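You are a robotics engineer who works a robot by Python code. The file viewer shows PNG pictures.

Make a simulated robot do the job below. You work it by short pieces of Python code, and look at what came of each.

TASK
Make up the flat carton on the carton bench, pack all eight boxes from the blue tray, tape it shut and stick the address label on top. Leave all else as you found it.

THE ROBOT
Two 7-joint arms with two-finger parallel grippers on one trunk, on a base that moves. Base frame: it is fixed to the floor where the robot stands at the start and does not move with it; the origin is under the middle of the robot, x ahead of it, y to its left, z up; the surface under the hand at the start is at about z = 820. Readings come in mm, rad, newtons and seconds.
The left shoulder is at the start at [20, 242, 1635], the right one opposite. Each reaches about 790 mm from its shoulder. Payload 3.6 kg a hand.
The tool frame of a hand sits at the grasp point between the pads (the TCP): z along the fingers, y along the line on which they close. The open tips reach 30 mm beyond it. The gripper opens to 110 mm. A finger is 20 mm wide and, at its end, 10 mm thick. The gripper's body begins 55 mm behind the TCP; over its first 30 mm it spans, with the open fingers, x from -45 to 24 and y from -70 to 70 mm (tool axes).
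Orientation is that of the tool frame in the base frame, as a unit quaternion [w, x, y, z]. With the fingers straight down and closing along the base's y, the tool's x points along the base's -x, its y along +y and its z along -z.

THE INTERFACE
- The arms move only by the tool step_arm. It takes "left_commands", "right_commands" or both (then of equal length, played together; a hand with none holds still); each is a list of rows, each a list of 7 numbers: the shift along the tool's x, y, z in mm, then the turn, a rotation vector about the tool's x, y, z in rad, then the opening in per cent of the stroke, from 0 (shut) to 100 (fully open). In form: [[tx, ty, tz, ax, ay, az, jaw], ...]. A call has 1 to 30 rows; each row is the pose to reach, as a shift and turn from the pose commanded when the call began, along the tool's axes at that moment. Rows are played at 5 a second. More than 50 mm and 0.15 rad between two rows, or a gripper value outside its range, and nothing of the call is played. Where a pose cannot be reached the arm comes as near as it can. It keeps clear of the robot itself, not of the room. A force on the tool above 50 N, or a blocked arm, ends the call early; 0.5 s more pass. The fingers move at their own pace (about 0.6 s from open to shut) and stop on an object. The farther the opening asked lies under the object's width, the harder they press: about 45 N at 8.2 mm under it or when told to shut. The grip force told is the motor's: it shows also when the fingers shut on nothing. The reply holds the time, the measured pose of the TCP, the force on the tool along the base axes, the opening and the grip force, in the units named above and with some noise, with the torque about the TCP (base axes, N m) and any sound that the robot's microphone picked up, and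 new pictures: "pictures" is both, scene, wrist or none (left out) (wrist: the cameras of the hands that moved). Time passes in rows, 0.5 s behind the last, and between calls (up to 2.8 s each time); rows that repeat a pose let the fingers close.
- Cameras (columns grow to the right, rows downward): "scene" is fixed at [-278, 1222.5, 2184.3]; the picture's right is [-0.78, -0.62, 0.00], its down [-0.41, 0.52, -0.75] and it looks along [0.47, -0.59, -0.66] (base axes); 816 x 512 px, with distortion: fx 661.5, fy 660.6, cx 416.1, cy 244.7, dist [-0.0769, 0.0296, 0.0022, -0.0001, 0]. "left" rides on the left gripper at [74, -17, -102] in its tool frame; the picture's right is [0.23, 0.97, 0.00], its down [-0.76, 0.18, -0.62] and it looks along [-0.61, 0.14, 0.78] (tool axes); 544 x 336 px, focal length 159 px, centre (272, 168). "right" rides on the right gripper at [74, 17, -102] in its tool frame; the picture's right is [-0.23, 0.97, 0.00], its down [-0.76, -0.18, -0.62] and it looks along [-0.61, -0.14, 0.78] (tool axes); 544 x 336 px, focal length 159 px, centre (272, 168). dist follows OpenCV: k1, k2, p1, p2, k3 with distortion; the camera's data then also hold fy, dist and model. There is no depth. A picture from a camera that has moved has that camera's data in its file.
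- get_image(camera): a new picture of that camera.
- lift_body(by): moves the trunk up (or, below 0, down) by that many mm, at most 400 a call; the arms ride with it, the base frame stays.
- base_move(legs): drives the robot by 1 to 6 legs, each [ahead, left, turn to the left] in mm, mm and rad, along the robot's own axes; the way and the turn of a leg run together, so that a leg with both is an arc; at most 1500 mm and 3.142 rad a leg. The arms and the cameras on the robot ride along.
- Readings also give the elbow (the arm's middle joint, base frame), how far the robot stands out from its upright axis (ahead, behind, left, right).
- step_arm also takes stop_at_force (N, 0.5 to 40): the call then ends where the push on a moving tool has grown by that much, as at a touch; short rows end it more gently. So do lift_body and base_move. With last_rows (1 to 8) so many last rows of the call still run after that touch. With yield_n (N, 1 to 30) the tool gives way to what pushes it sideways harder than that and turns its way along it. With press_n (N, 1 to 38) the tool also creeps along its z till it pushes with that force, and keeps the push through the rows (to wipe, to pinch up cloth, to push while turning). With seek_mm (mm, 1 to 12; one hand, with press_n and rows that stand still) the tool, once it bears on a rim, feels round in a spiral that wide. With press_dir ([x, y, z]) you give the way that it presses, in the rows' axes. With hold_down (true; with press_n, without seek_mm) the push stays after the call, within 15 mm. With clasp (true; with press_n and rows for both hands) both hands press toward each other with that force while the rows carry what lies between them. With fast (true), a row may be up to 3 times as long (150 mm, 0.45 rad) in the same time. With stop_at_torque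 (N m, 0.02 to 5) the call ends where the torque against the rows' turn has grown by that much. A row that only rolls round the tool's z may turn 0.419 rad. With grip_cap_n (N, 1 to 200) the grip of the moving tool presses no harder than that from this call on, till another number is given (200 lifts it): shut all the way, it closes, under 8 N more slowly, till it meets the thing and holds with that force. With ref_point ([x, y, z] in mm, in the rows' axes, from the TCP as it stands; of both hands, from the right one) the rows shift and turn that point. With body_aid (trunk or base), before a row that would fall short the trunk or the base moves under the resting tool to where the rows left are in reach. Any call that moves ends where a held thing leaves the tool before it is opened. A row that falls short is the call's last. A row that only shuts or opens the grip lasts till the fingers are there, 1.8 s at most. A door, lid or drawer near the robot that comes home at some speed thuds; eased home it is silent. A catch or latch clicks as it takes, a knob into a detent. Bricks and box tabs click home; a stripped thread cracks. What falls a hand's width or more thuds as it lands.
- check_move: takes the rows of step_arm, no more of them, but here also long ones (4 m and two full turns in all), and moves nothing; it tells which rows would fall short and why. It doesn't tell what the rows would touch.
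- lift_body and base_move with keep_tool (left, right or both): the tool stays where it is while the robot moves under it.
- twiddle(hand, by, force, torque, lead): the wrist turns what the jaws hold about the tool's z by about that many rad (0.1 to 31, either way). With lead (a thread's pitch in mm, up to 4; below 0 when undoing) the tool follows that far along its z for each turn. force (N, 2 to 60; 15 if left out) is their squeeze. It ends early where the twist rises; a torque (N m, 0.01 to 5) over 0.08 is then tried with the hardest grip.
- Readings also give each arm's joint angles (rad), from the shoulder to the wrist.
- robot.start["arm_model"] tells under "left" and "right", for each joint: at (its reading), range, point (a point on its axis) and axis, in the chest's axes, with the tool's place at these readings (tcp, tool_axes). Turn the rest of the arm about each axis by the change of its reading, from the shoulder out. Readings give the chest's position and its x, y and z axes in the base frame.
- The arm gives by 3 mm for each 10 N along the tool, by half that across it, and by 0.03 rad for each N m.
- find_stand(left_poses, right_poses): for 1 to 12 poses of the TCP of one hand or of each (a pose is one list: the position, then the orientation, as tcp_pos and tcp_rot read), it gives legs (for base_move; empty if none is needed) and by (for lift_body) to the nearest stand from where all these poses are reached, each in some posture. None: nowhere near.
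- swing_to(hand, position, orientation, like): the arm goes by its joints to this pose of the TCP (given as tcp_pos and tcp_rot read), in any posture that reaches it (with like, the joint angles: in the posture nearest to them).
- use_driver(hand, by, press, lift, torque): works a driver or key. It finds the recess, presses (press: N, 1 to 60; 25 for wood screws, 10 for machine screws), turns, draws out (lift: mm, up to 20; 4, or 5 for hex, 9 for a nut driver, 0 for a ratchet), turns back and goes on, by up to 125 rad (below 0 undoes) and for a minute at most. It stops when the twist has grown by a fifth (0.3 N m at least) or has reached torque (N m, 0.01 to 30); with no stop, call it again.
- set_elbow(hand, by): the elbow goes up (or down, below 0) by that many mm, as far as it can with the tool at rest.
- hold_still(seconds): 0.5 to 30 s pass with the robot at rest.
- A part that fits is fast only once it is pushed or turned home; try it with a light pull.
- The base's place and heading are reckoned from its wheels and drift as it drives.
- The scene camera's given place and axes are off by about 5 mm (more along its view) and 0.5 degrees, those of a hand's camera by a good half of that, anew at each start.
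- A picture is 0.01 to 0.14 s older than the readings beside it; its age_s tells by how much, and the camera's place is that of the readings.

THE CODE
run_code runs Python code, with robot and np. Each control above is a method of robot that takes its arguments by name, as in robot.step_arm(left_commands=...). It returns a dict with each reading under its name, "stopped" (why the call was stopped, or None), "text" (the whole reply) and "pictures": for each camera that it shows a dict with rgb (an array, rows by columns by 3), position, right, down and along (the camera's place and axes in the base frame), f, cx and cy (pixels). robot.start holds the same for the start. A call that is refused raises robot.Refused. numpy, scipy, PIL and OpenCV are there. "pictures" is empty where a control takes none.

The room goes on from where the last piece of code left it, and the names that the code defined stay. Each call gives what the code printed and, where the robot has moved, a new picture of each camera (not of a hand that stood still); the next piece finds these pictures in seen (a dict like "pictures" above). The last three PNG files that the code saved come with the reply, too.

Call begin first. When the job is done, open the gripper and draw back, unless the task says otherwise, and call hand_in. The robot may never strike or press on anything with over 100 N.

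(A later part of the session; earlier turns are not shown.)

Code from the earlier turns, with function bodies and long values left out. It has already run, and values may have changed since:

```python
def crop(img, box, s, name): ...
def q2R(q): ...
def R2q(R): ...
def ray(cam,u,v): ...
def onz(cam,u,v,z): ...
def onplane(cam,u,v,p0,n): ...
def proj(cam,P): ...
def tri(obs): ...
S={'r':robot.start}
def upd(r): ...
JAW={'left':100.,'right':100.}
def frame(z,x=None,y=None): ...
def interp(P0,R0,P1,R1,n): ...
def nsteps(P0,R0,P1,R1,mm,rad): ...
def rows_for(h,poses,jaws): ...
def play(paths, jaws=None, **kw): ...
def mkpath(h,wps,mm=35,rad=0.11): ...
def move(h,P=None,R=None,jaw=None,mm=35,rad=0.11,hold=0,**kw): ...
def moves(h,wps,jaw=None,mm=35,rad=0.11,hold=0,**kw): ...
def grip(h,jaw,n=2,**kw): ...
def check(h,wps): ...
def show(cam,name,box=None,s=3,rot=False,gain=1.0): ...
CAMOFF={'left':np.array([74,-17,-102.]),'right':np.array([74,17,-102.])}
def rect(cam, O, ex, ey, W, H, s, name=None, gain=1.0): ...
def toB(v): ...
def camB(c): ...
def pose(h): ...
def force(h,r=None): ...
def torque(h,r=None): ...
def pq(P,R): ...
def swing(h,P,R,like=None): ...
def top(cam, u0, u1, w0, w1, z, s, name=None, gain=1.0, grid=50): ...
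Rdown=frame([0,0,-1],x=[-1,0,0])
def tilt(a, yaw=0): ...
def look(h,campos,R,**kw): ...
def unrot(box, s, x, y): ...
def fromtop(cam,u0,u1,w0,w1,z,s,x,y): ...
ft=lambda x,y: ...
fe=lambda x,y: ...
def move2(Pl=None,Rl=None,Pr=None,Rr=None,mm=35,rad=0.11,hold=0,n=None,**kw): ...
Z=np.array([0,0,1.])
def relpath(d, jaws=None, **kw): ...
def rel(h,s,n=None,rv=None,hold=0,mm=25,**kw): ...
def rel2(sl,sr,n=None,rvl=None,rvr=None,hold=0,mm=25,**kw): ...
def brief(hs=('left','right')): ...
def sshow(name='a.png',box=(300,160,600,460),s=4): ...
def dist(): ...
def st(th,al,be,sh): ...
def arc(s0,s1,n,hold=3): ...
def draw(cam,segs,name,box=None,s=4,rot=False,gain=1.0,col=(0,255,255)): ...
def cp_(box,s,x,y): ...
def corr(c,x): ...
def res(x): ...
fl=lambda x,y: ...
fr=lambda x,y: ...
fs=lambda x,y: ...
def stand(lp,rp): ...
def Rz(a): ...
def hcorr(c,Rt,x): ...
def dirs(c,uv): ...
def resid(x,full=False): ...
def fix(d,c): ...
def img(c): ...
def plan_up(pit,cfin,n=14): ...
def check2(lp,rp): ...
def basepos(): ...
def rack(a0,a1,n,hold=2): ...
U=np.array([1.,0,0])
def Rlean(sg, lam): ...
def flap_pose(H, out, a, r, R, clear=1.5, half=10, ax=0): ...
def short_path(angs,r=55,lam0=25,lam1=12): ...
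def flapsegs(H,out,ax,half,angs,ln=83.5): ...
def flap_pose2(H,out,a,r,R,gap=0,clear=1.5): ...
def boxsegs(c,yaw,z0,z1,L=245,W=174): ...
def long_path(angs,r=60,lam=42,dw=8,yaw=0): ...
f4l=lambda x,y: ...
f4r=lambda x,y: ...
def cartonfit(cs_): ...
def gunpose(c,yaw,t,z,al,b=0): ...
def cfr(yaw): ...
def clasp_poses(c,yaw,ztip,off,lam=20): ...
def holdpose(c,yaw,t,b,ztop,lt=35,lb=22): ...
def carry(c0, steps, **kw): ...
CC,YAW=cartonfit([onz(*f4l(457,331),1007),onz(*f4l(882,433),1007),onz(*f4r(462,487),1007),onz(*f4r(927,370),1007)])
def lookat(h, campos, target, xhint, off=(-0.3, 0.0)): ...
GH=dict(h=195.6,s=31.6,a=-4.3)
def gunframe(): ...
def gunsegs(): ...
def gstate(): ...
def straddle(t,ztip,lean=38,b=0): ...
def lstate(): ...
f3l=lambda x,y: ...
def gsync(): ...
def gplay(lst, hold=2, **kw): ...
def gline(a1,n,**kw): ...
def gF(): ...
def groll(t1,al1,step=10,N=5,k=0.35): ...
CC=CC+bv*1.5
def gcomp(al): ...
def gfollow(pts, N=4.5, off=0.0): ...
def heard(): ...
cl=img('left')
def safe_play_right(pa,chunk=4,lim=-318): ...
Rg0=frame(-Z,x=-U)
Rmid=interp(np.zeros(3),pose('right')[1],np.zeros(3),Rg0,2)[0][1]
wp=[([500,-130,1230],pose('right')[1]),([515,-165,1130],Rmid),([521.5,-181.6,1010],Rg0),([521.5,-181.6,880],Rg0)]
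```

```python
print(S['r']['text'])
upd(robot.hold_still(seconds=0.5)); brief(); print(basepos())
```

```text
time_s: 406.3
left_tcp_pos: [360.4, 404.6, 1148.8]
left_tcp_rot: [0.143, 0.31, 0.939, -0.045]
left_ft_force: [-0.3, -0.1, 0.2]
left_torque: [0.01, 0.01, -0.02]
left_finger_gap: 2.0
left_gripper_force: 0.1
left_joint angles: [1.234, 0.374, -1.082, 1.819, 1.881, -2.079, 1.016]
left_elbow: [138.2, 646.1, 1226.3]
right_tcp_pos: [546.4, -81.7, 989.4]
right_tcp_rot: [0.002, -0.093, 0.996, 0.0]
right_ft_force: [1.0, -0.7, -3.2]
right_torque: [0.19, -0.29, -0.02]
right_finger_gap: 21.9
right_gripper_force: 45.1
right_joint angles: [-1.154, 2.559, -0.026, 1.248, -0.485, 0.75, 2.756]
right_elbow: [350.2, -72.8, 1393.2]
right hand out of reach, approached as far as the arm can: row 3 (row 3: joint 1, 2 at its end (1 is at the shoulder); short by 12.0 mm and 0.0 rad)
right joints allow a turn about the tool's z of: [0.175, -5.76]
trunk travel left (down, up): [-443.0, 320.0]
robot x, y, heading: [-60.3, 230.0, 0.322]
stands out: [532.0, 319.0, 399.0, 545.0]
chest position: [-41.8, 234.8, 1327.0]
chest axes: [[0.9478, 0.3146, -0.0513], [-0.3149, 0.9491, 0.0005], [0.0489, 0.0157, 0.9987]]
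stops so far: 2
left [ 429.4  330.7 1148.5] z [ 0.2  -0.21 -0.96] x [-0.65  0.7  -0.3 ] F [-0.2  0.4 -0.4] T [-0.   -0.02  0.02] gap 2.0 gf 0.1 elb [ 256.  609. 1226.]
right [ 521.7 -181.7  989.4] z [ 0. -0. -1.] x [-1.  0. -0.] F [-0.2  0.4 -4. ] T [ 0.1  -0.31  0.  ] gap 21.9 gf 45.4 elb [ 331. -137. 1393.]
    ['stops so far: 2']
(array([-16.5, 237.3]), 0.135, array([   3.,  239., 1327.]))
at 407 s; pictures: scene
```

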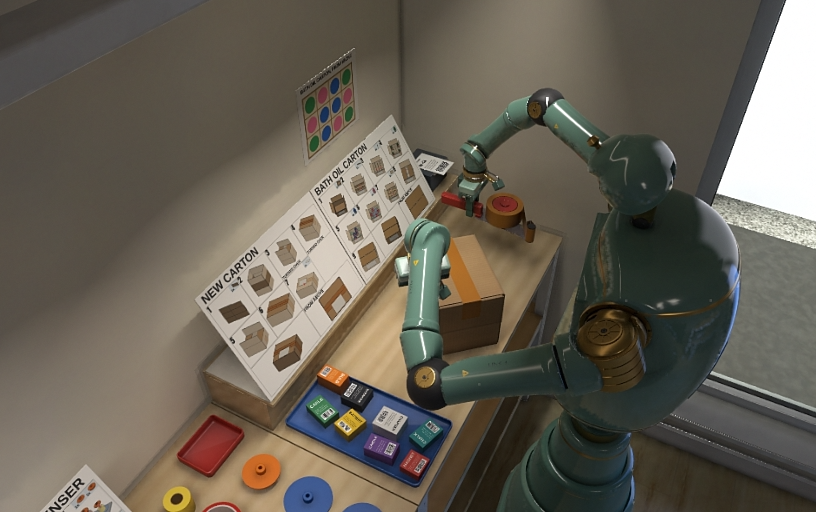

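```python
move('left',[420,400,1230])
upd(robot.lift_body(by=-115)); brief(); print(basepos())
P,R=pose('right')
print(check('right',[([521.5,-181.6,850],Rg0)]))
cs=sshow('b.png',(360,160,560,370),5)
```

```text
left [ 419.2  402.3 1114.8] z [ 0.21 -0.22 -0.95] x [-0.65  0.7  -0.3 ] F [0.5 0.1 0. ] T [-0.03 -0.01  0.  ] gap 2.0 gf 0.0 elb [ 247.  696. 1244.]
right [ 519.5 -180.3  876.2] z [-0. -0. -1.] x [-1.  0.  0.] F [ 0.2  0.3 -5.3] T [ 0.08 -0.33  0.  ] gap 21.9 gf 45.0 elb [ 346. -135. 1291.]
    ['stops so far: 2']
(array([-16.5, 237.3]), 0.135, array([  28.,  243., 1214.]))
every row is in reach
at 410 s; pictures: scene, right, left, b.png
```

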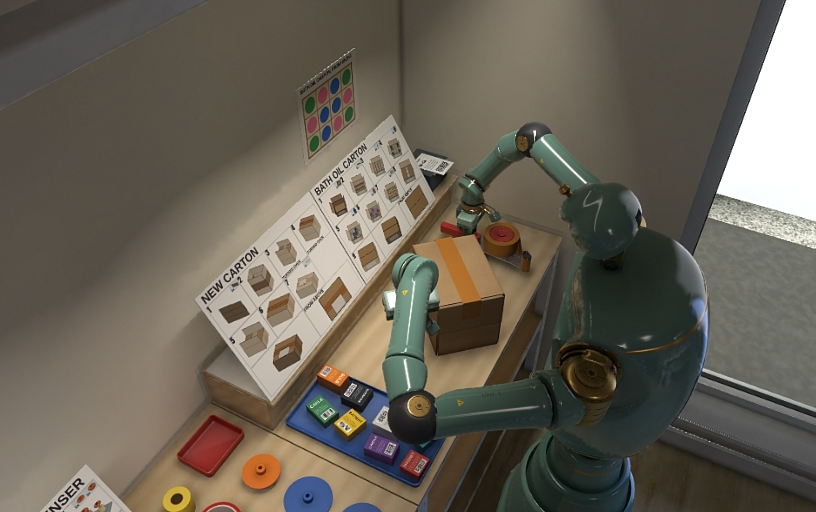

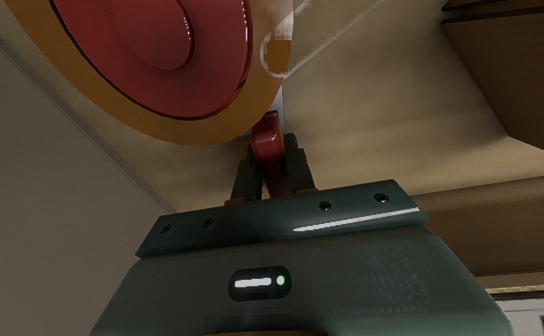

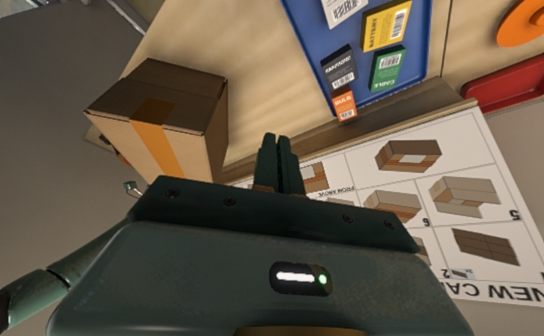

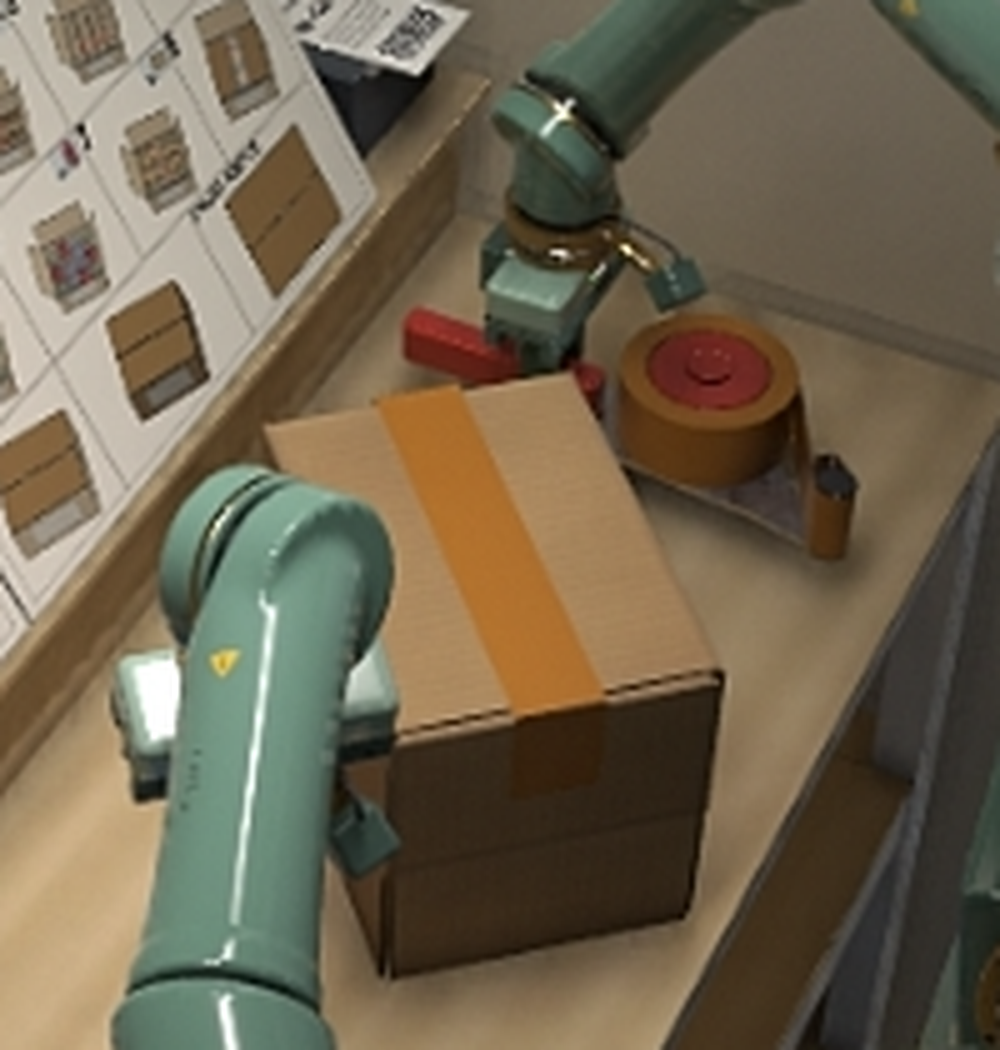

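```python
move('right',[521.5,-181.6,862],Rg0,mm=6,hold=1)
for i in range(8):
    rel('right',[0,0,-1.5],n=1,hold=3)
    if force('right')[2]>-0.8: break
brief('right')
grip('right',45,n=4); brief('right')
rel('right',[0,0,70]); 
upd(robot.lift_body(by=130)); brief(); print(basepos()); print(S['r']['right_joint angles'])
g8=img('right'); top(g8,290,660,-290,-110,878,2.5,'a.png',gain=1.3)
```

```text
right [ 521.5 -180.8  854.8] z [ 0.  0. -1.] x [-1.  0.  0.] F [-1.1  0.4  4.3] T [-0.02 -0.11  0.02] gap 21.9 gf 44.7 elb [ 351. -133. 1276.]
    ['stops so far: 2']
right [ 521.4 -180.6  854.3] z [ 0.  0. -1.] x [-1.  0.  0.] F [-0.  -0.1  0. ] T [-0.01 -0.03  0.  ] gap 49.8 gf 0.0 elb [ 351. -133. 1276.]
    ['stops so far: 2']
left [ 421.5  401.1 1243.7] z [ 0.2  -0.22 -0.96] x [-0.65  0.7  -0.3 ] F [-0.1 -1.  -0.1] T [ 0.01 -0.    0.03] gap 2.0 gf 0.0 elb [ 224.  680. 1388.]
right [ 522.6 -182.6 1050.2] z [ 0.  0. -1.] x [-1.  0. -0.] F [-0.2 -0.1  0. ] T [ 0.05 -0.01  0.  ] gap 49.8 gf 0.1 elb [ 314. -138. 1442.]
    ['stops so far: 2']
(array([-16.4, 237.3]), 0.135, array([   1.,  241., 1344.]))
[-1.03, 2.559, -0.065, 1.299, -0.527, 0.826, 2.747]
at 422 s; pictures: scene, right, left, a.png
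```

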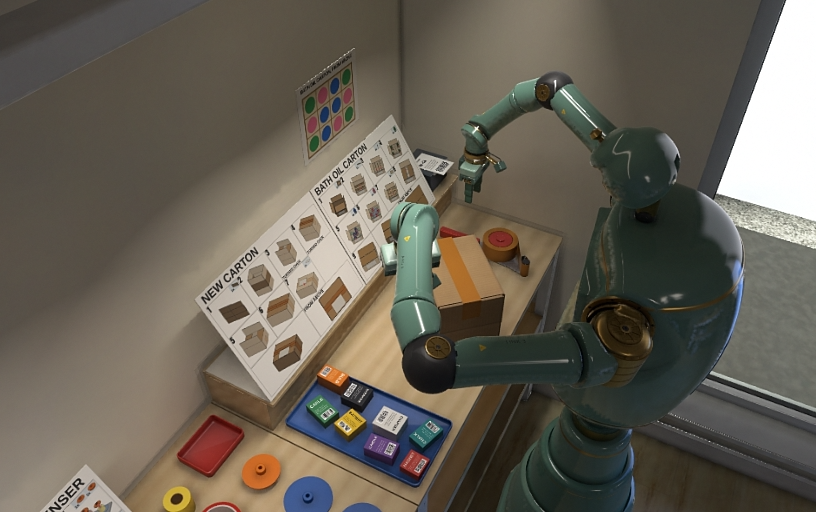

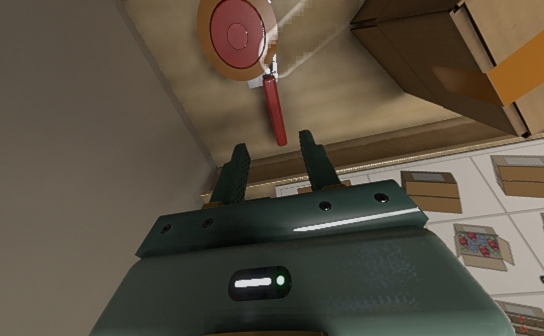

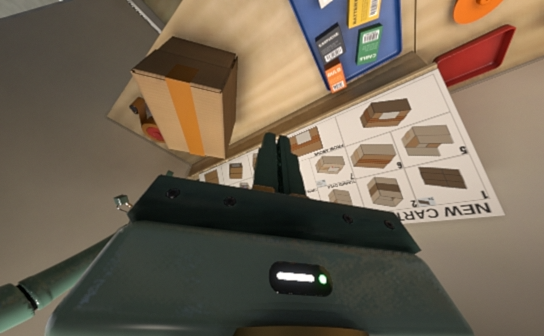

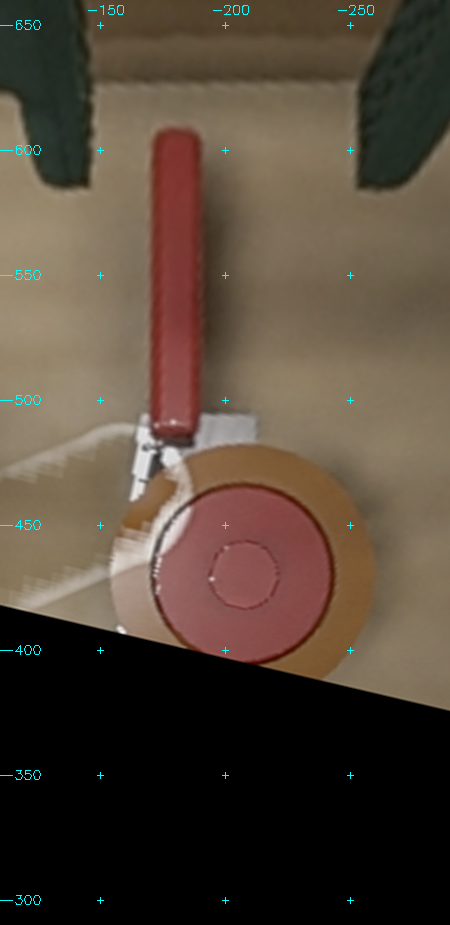

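```python
rel('right',[0,0,80]); 
upd(robot.lift_body(by=60))
upd(robot.base_move(legs=[[0,0,-0.135],[-160,40,0]])); brief(); print(basepos())
move('right',[280,0,1250],Rdown); brief('right')
try:
    swing('right',[270,0,1230],Rdown,like=[0.6,0.3,-0.3,1.7,0.9,-2.2,0.9])
except robot.Refused as e: print('refused',e)
brief(); print(S['r']['right_joint angles'],S['r']['left_joint angles'])
```

```text
left [ 274.4  382.9 1304.6] z [ 0.17 -0.24 -0.95] x [-0.55  0.78 -0.3 ] F [ 0.4 -0.2 -0.9] T [ 0.01 -0.    0.  ] gap 2.0 gf 0.1 elb [ 108.  686. 1456.]
right [ 296.2 -208.4 1189.9] z [ 0.01  0.   -1.  ] x [-0.99  0.13 -0.01] F [0.1 0.5 0.2] T [-0.    0.04 -0.01] gap 49.8 gf 0.0 elb [  65. -135. 1549.]
    ['stops so far: 2']
(array([-178.8,  277.6]), -0.004, array([-171.,  278., 1403.]))
right [ 288.2 -130.3 1215.6] z [ 0.    0.01 -1.  ] x [-1.    0.08 -0.  ] F [ 0.2 -0.1 -0.2] T [-0.   -0.01  0.  ] gap 49.8 gf 0.1 elb [  48. -132. 1570.]
    ['right hand out of reach, approached as far as the arm can: row 3 (row 3: joint 2, 7 at its end (1 is at the shoulder); short by 12.0 mm and 0.017 rad)', 'stops so far: 2']
left [ 272.4  383.1 1304.7] z [ 0.17 -0.24 -0.95] x [-0.55  0.78 -0.3 ] F [ 0.7 -0.2 -0.1] T [-0.01 -0.04  0.  ] gap 2.0 gf 0.0 elb [ 109.  685. 1453.]
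right [ 270.4    0.6 1229.3] z [ 0. -0. -1.] x [-1.  0. -0.] F [0.5 0.2 0. ] T [-0.01  0.    0.  ] gap 49.8 gf 0.0 elb [  59. -193. 1377.]
    ['stops so far: 2']
[1.461, 0.913, -1.33, 1.772, 2.25, -2.133, 1.581] [1.789, 0.648, -1.543, 1.833, 2.18, -1.648, 0.738]
at 433 s; pictures: scene, right, left
```

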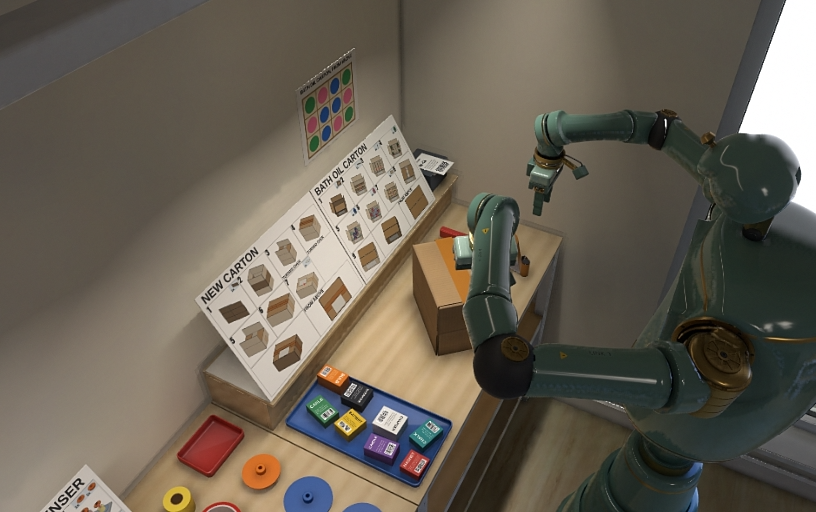

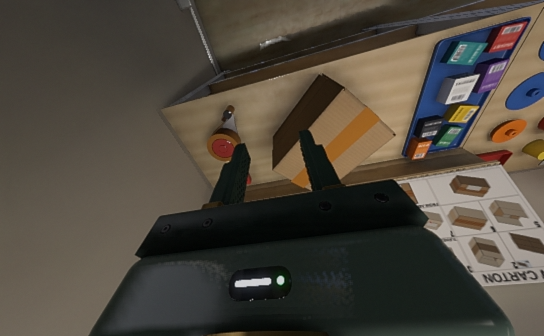

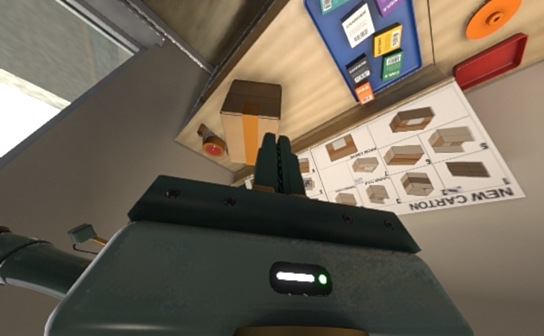

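```python
import inspect
print(brief('left')); print(brief('right')); print(basepos())
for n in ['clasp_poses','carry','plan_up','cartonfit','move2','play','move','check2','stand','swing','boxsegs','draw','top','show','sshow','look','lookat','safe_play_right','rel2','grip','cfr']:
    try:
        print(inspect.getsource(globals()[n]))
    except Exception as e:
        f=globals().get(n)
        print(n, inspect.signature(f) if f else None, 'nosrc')
img('scene')
sshow('s.png',(250,120,650,400),3)
```

```text
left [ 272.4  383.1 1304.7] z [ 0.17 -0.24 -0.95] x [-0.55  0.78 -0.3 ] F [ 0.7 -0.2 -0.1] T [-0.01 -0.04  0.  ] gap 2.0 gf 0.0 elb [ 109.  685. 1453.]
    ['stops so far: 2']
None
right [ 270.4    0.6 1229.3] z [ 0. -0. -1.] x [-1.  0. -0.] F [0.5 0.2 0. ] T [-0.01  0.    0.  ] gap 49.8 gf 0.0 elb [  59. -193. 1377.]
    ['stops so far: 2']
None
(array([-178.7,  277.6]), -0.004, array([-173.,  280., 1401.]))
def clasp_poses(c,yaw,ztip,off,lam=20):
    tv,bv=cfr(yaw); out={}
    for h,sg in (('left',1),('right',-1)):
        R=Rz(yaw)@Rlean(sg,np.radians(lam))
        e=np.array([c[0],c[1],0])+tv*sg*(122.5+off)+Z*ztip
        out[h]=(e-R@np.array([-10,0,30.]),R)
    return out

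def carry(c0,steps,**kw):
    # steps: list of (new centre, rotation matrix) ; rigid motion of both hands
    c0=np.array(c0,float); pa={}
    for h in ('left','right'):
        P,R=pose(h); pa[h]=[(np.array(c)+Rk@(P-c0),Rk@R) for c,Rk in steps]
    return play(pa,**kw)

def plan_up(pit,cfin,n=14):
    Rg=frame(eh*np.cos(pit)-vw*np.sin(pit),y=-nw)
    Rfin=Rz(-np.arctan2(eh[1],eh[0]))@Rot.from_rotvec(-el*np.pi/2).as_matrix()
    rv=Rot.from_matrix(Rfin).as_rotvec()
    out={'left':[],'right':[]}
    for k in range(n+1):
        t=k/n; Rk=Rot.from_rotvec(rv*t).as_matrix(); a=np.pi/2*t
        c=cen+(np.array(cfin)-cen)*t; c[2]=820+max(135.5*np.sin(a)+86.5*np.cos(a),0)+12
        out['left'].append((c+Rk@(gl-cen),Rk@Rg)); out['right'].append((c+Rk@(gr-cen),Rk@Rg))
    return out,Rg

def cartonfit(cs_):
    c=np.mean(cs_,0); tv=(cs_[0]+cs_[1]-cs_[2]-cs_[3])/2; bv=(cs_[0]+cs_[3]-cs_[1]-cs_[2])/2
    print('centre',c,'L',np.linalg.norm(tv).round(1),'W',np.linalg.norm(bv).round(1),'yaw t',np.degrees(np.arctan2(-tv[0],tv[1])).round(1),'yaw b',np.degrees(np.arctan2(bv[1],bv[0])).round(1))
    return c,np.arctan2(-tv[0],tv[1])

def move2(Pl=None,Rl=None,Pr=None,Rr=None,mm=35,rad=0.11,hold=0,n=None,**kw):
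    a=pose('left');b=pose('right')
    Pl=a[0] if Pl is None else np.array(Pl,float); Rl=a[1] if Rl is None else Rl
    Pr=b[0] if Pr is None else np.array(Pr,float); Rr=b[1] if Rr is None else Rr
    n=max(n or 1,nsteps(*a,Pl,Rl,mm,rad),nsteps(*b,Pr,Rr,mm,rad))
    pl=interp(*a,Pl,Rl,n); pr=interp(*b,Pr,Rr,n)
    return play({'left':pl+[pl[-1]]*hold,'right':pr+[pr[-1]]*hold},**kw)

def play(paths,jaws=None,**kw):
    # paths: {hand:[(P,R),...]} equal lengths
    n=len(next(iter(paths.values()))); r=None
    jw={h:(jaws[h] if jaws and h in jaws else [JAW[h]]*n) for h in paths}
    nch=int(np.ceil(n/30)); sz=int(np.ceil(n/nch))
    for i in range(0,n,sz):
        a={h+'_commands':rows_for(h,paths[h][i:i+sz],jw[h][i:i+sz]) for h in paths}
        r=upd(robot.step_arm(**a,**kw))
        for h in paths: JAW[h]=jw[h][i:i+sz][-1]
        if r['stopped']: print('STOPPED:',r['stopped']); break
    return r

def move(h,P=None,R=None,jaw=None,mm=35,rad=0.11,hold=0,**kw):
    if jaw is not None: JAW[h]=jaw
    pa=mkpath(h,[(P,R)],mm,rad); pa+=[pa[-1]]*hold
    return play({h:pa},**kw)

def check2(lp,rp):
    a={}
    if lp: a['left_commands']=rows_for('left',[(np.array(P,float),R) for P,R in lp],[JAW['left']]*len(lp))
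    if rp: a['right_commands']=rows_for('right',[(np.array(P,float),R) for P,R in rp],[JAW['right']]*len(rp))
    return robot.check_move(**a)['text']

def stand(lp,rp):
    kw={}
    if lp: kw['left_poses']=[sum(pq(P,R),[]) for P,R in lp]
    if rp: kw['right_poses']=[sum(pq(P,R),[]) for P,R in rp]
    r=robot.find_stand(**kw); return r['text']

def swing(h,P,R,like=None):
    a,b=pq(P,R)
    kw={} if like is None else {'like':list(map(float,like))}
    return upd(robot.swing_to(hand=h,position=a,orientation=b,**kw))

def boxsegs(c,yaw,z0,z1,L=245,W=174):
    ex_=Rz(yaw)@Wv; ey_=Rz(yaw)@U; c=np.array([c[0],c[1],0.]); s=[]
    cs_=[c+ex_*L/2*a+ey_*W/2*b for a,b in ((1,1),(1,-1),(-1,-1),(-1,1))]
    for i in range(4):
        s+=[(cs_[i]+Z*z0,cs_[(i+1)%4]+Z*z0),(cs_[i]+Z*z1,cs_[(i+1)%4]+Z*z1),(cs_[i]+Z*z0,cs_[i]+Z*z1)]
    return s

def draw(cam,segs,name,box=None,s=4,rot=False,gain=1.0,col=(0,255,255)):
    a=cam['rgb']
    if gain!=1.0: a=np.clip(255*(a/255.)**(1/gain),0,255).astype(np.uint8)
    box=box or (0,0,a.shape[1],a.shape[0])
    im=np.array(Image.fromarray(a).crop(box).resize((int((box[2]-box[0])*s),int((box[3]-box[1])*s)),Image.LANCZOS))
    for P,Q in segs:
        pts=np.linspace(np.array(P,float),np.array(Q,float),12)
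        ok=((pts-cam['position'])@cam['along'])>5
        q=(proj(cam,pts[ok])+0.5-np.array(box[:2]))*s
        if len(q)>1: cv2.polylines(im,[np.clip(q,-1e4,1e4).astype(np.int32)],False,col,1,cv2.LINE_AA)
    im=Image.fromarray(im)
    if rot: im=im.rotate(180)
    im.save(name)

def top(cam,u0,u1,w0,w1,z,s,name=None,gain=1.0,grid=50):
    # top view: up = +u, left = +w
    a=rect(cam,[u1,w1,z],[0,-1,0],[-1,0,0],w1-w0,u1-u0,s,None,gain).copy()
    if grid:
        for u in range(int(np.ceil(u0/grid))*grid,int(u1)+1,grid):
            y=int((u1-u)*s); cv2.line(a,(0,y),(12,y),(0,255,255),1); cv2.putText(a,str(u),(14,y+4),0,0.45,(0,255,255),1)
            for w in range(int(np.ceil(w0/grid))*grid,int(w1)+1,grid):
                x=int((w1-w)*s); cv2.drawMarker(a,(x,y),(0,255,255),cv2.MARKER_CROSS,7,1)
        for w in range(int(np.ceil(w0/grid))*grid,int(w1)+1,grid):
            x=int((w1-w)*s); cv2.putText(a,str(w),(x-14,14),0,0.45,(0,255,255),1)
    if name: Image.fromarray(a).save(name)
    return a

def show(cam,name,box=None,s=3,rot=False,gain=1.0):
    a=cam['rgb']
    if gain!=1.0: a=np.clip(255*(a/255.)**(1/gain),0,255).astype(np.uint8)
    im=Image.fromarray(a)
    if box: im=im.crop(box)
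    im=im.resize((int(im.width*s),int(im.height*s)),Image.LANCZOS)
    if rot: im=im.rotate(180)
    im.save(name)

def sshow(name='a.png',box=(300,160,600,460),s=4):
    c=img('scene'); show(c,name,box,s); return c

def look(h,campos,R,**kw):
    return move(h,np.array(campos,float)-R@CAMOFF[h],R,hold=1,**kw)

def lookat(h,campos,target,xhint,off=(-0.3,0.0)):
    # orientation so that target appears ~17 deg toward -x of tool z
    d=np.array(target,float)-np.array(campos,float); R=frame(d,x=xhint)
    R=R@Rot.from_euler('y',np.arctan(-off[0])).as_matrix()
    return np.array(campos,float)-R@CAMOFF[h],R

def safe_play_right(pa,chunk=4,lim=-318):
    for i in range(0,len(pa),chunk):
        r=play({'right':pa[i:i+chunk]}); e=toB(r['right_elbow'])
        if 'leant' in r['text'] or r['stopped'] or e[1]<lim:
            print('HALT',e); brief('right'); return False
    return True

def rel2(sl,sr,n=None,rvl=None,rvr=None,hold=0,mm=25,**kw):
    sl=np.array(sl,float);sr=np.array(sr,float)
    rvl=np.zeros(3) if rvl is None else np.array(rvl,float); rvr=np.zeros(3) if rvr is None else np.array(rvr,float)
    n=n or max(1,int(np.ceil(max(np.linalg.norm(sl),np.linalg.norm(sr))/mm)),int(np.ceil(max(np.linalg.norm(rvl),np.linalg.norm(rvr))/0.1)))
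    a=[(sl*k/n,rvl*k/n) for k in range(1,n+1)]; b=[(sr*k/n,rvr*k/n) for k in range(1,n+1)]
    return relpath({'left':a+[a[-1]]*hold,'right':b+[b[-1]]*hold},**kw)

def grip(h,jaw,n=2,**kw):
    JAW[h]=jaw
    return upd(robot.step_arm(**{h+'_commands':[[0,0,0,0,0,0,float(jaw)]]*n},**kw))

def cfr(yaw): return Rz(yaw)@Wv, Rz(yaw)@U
at 433 s; pictures: s.png
```

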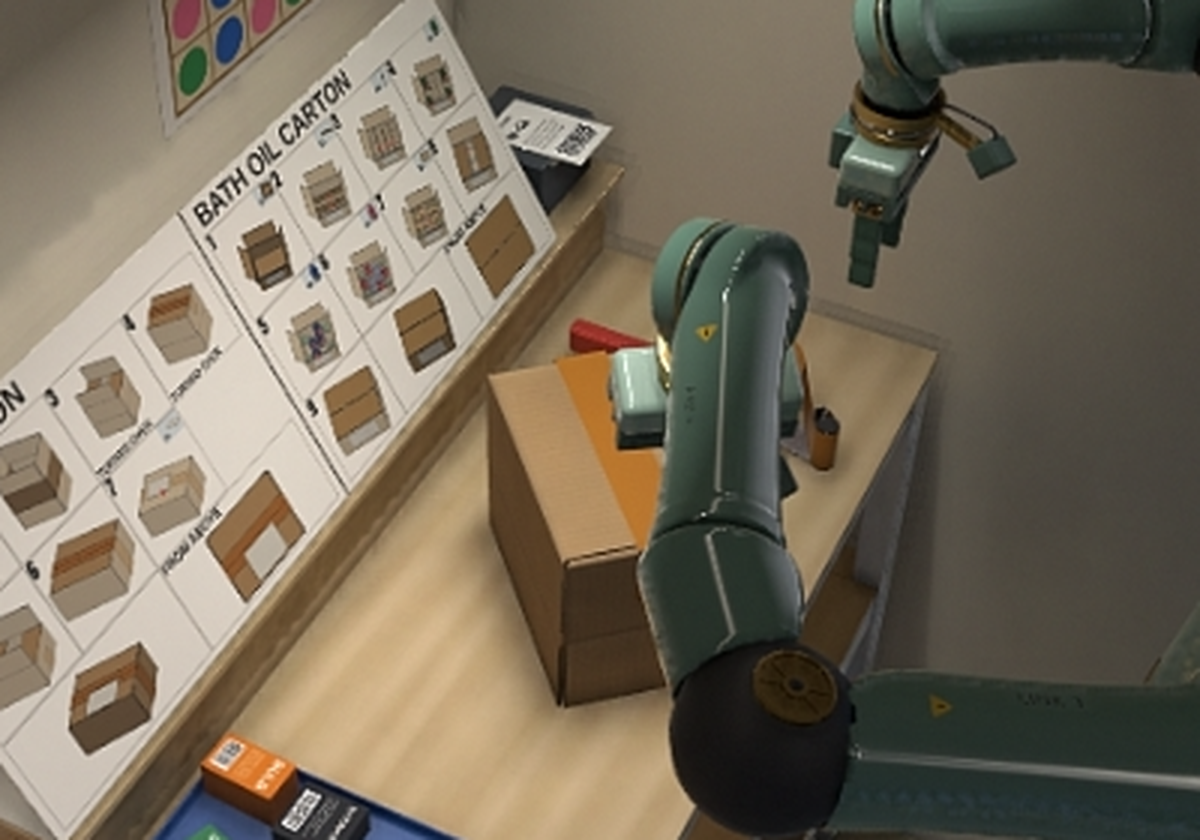

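```python
print(CAMOFF, GH, CC, YAW)
cl=img('left'); cr=img('right')
draw(cl,boxsegs(CC,YAW,820,1009),'l.png',s=2.5); draw(cr,boxsegs(CC,YAW,820,1009),'r.png',s=2.5)
```

```text
{'left': array([  74.,  -17., -102.]), 'right': array([  74.,   17., -102.])} {'h': 197.0, 's': 31.6, 'a': -4.3} [ 438.379  106.235 1007.   ] 0.7421396227702974
at 433 s; pictures: l.png, r.png
```

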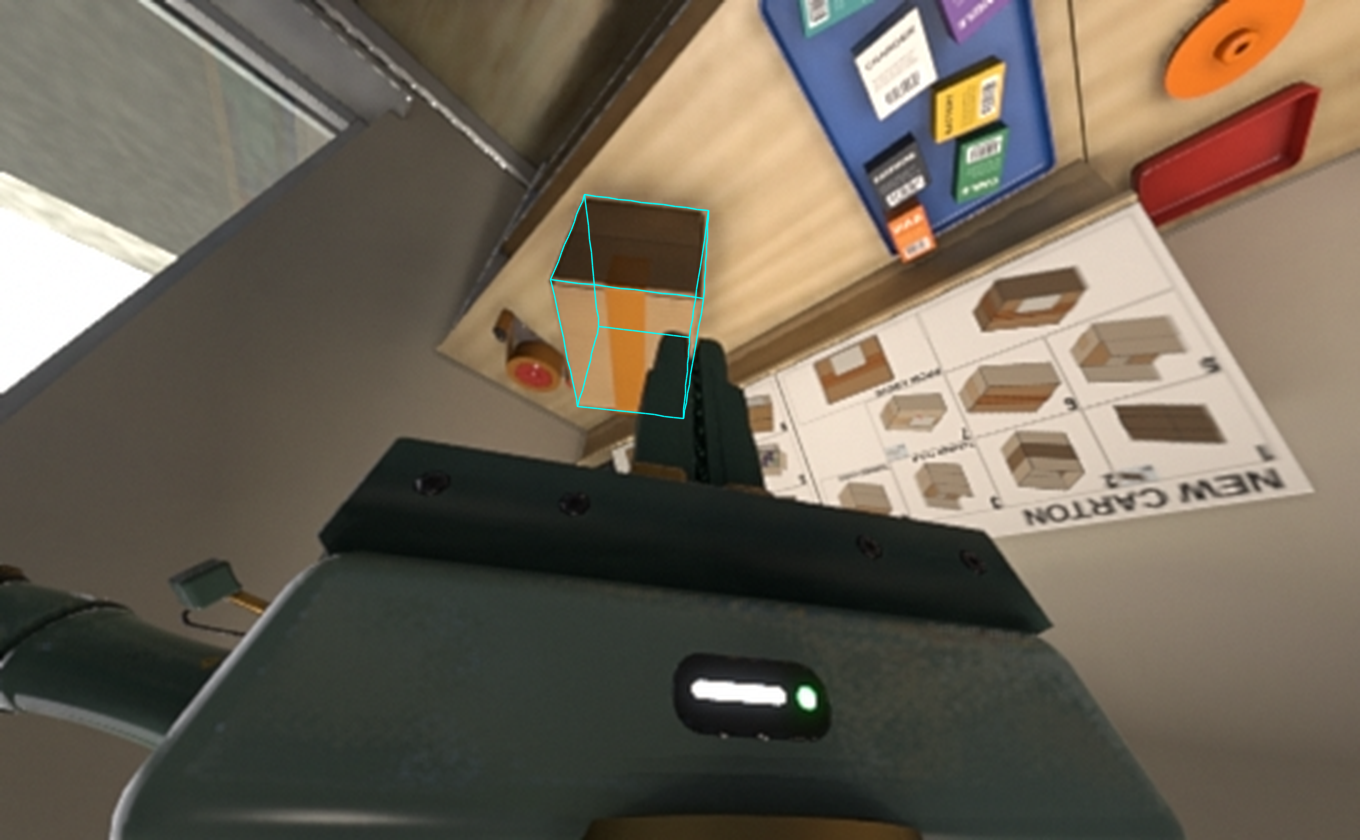

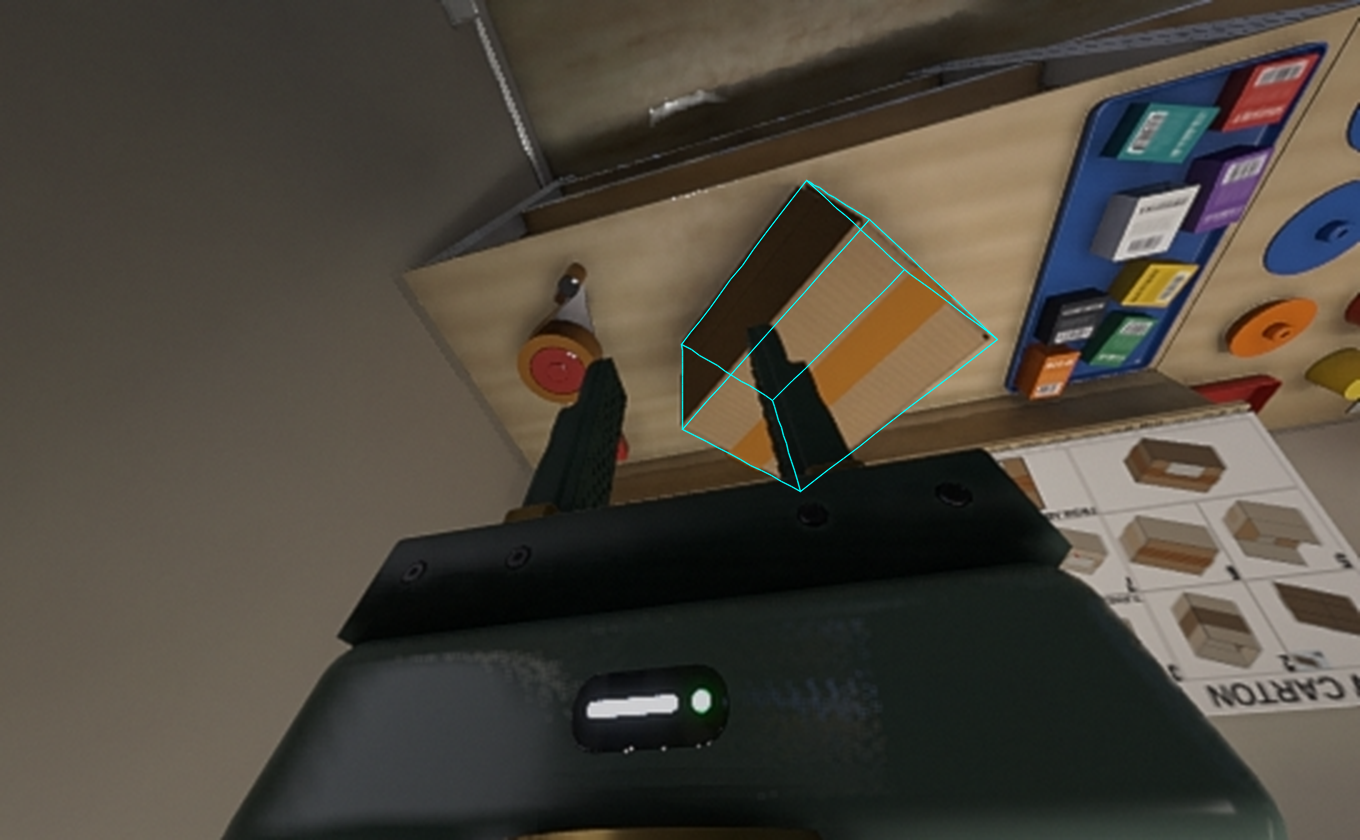

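```python
print(Rdown)
cp=clasp_poses(CC,YAW,975,15)
for h in cp: print(h,cp[h][0],cp[h][1][:,2],cp[h][1][:,0])
print(robot.start['arm_model'])
```

```text
[[-1.  0.  0.]
 [ 0.  1.  0.]
 [ 0.  0. -1.]]
left [332.162 222.064 999.771] [ 0.231 -0.252 -0.94 ] [-0.635  0.693 -0.342]
right [544.597  -9.594 999.771] [-0.231  0.252 -0.94 ] [ 0.635 -0.693 -0.342]
{'left': {'at': [0.31346, 0.04485, -0.44122, 1.65579, 1.15087, -2.47924, 1.44234], 'range': [[-1.15192, 2.96706], [-0.40143, 2.56563], [-2.56563, 2.56563], [0.03491, 2.51327], [-2.86234, 2.86234], [-2.86234, 2.86234], [-3.00197, 3.00197]], 'point': [[19.5, 173.7, 0.3], [19.5, 241.7, 0.3], [48.4, 245.9, -88.7], [141.0, 243.3, -288.6], [229.2, 204.0, -284.2], [393.0, 120.0, -217.5], [393.0, 120.0, -272.5]], 'axis': [[0.0, -1.0, 0.0], [0.9512, 0.0, 0.3086], [-0.3083, -0.0448, 0.9502], [-0.3936, -0.9034, -0.1703], [-0.8367, 0.4288, -0.3406], [-0.8585, -0.111, 0.5007], [0.0006, 0.0, 1.0]], 'slides': [False, False, False, False, False, False, False], 'tcp': [392.9, 120.0, -407.5], 'tool_axes': [[-1.0, -0.0002, 0.0006], [-0.0002, 1.0, 0.0], [-0.0006, 0.0, -1.0]]}, 'right': {'at': [0.07557, -0.07941, -0.05114, 1.7551, 0.77702, -2.32059, 0.89151], 'range': [[-1.15192, 2.96706], [-0.40143, 2.56563], [-2.56563, 2.56563], [0.03491, 2.51327], [-2.86234, 2.86234], [-2.86234, 2.86234], [-3.00197, 3.00197]], 'point': [[19.5, -173.7, 0.3], [19.5, -241.7, 0.3], [26.6, -234.3, -92.8], [72.1, -215.5, -307.5], [168.5, -209.7, -311.6], [357.5, -202.7, -260.5], [357.5, -202.7, -315.6]], 'axis': [[0.0, -1.0, 0.0], [-0.9971, 0.0, -0.0759], [0.0756, 0.0793, -0.994], [0.057, -0.9955, -0.0751], [0.9648, 0.0356, 0.2606], [0.6736, -0.5439, -0.5004], [-0.0002, 0.0001, -1.0]], 'slides': [False, False, False, False, False, False, False], 'tcp': [357.4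, -202.7, -450.6], 'tool_axes': [[-1.0, 0.0, 0.0002], [0.0, 1.0, 0.0001], [-0.0002, 0.0001, -1.0]]}}
at 433 s; pictures: none, as the robot has not moved
```

```python
cp=clasp_poses(CC,YAW,975,15); cq=clasp_poses((410,150),0,985,0); cu=clasp_poses(CC,YAW,1040,15)
print(stand([cp['left'],cq['left'],cu['left']],[cp['right'],cq['right'],cu['right']]))
print(S['r']['text'])
```

```text
legs: [[150.0, -75.0, 0.0], [0.0, 0.0, 0.262]]
by: -300.0
time_s: 432.7
left_tcp_pos: [196.4, 427.1, 1304.7]
left_tcp_rot: [0.14, 0.373, 0.916, -0.055]
left_ft_force: [0.7, -0.1, -0.1]
left_torque: [0.0, -0.04, 0.0]
left_finger_gap: 2.0
left_gripper_force: 0.0
left_joint angles: [1.789, 0.648, -1.543, 1.833, 2.18, -1.648, 0.738]
left_elbow: [-20.7, 693.1, 1453.0]
right_tcp_pos: [265.6, 50.9, 1229.3]
right_tcp_rot: [0.001, -0.093, 0.996, -0.002]
right_ft_force: [0.5, 0.3, 0.0]
right_torque: [-0.01, 0.0, 0.0]
right_finger_gap: 49.8
right_gripper_force: 0.0
right_joint angles: [1.461, 0.913, -1.33, 1.772, 2.25, -2.133, 1.581]
right_elbow: [93.8, -178.2, 1376.6]
trunk travel left (down, up): [-516.0, 247.0]
robot x, y, heading: [-227.2, 239.5, 0.183]
stands out: [505.0, 290.0, 468.0, 543.0]
chest position: [-222.4, 242.7, 1400.6]
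chest axes: [[0.9824, 0.1853, -0.0239], [-0.1853, 0.9827, 0.0001], [0.0235, 0.0043, 0.9997]]
stops so far: 2
at 433 s; pictures: scene
```

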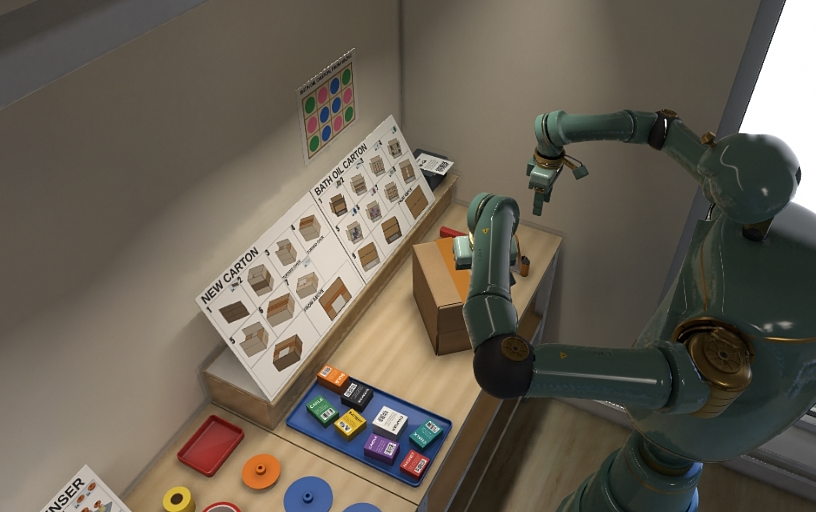

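```python
r=upd(robot.base_move(legs=[[165,-40,0],[0,0,0.12]])); print(basepos()); brief()
cp=clasp_poses(CC,YAW,975,15); cu=clasp_poses(CC,YAW,1080,15); cq=clasp_poses((410,150),0,985,0)
print(check2([cu['left'],cp['left'],cq['left']],[cu['right'],cp['right'],cq['right']]))
```

```text
(array([-15.5, 237.9]), 0.131, array([  -7.,  240., 1400.]))
left [ 422.   402.  1305.1] z [ 0.2  -0.22 -0.95] x [-0.64  0.71 -0.3 ] F [ 0.4 -0.7  0.7] T [ 0.02 -0.02  0.01] gap 2.0 gf 0.1 elb [ 223.  681. 1452.]
right [ 468.9   21.4 1230.3] z [ 0. -0. -1.] x [-0.99 -0.13 -0.  ] F [0.1 0.9 0.8] T [ 0.    0.   -0.02] gap 49.8 gf 0.1 elb [ 281. -197. 1381.]
    ['stops so far: 2']
every row is in reach
at 436 s; pictures: scene, right, left
```

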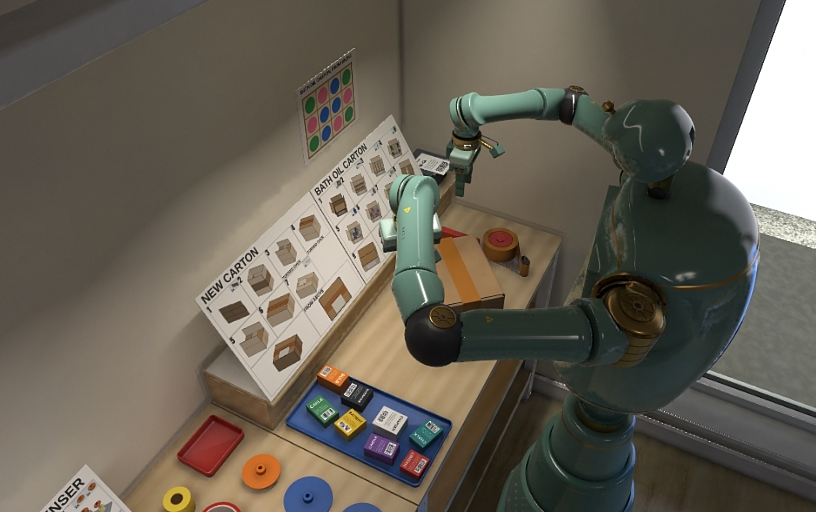

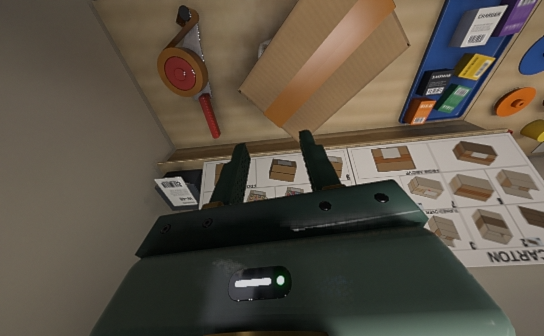

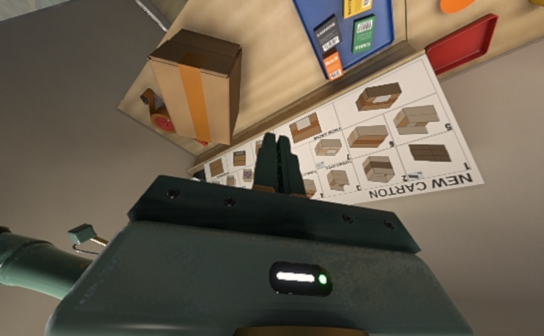

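```python
cr=img('right'); show(cr,'a.png',(220,0,340,100),9,gain=1.4)
draw(cr,boxsegs(CC,YAW,820,1009),'r.png',box=(140,0,440,170),s=4)
print(onz(cr,263,48,820))
```

```text
[404.039   6.099 820.   ]
at 436 s; pictures: a.png, r.png
```

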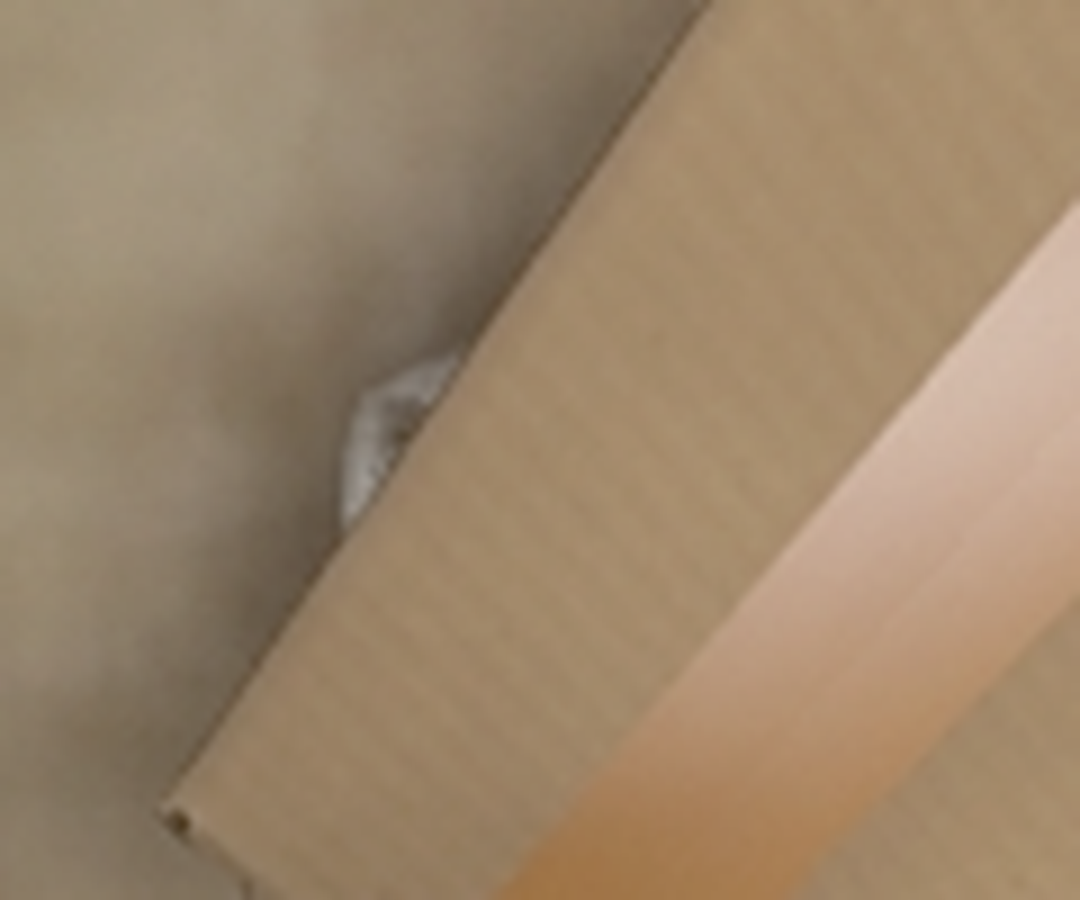

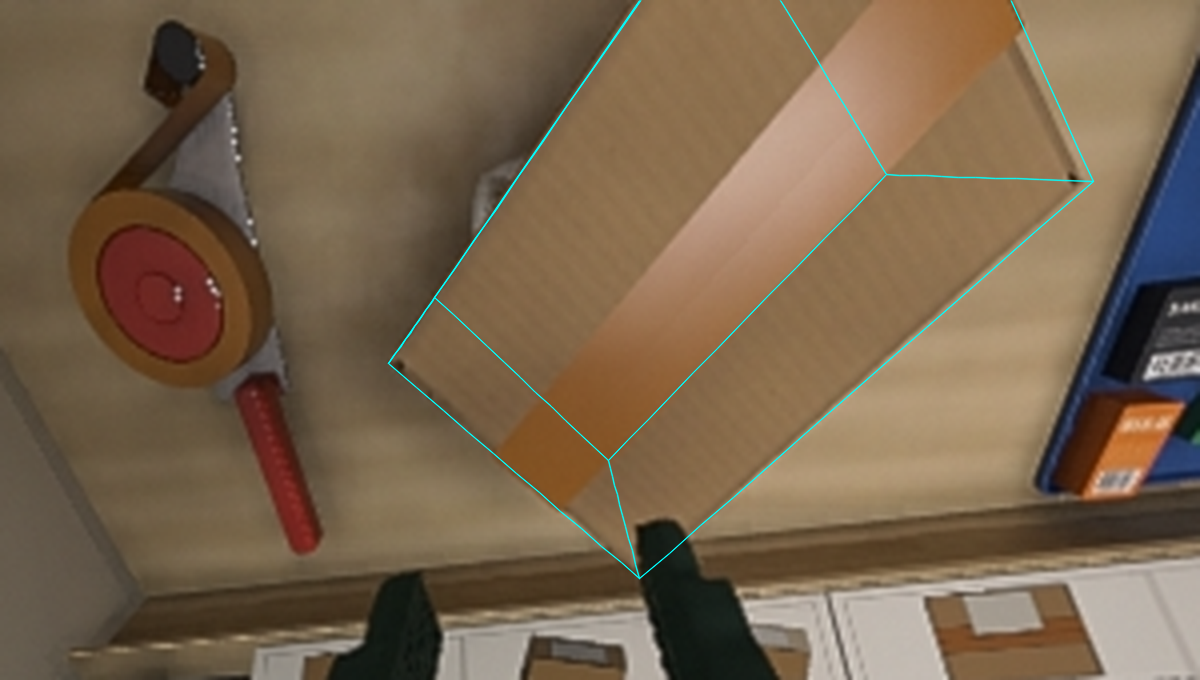

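```python
JAW['left']=50; JAW['right']=50
cu=clasp_poses(CC,YAW,1060,18)
r=move2(*cu['left'],*cu['right']); brief()
cp=clasp_poses(CC,YAW,975,15)
r=move2(*cp['left'],*cp['right'],mm=20,hold=1,stop_at_force=5); brief()
cl=img('left'); cr=img('right')
draw(cl,boxsegs(CC,YAW,820,1009),'l.png',s=2); draw(cr,boxsegs(CC,YAW,820,1009),'r.png',s=2)
```

```text
left [ 331.4  221.4 1083.8] z [ 0.23 -0.25 -0.94] x [-0.64  0.69 -0.34] F [-0.5 -0.5  0.4] T [ 0.01 -0.01  0.01] gap 54.7 gf 0.2 elb [ 276.  553. 1321.]
right [ 546.7  -12.9 1083.3] z [-0.23  0.25 -0.94] x [ 0.64 -0.69 -0.34] F [ 1.7  0.6 -0.8] T [-0.02  0.   -0.03] gap 54.9 gf 0.1 elb [ 307. -115. 1279.]
    ['stops so far: 2']
left [ 331.3  223.5 1001.2] z [ 0.23 -0.25 -0.94] x [-0.64  0.69 -0.34] F [-0.2  1.  -0.5] T [-0.02  0.   -0.01] gap 54.7 gf 0.1 elb [ 255.  545. 1267.]
right [ 545.9   -9.7 1001.1] z [-0.23  0.26 -0.94] x [ 0.63 -0.69 -0.34] F [ 0.7  0.6 -0.1] T [0.   0.   0.03] gap 54.9 gf 0.1 elb [ 311.  -78. 1255.]
    ['stops so far: 2']
at 445 s; pictures: scene, right, left, l.png, r.png
```

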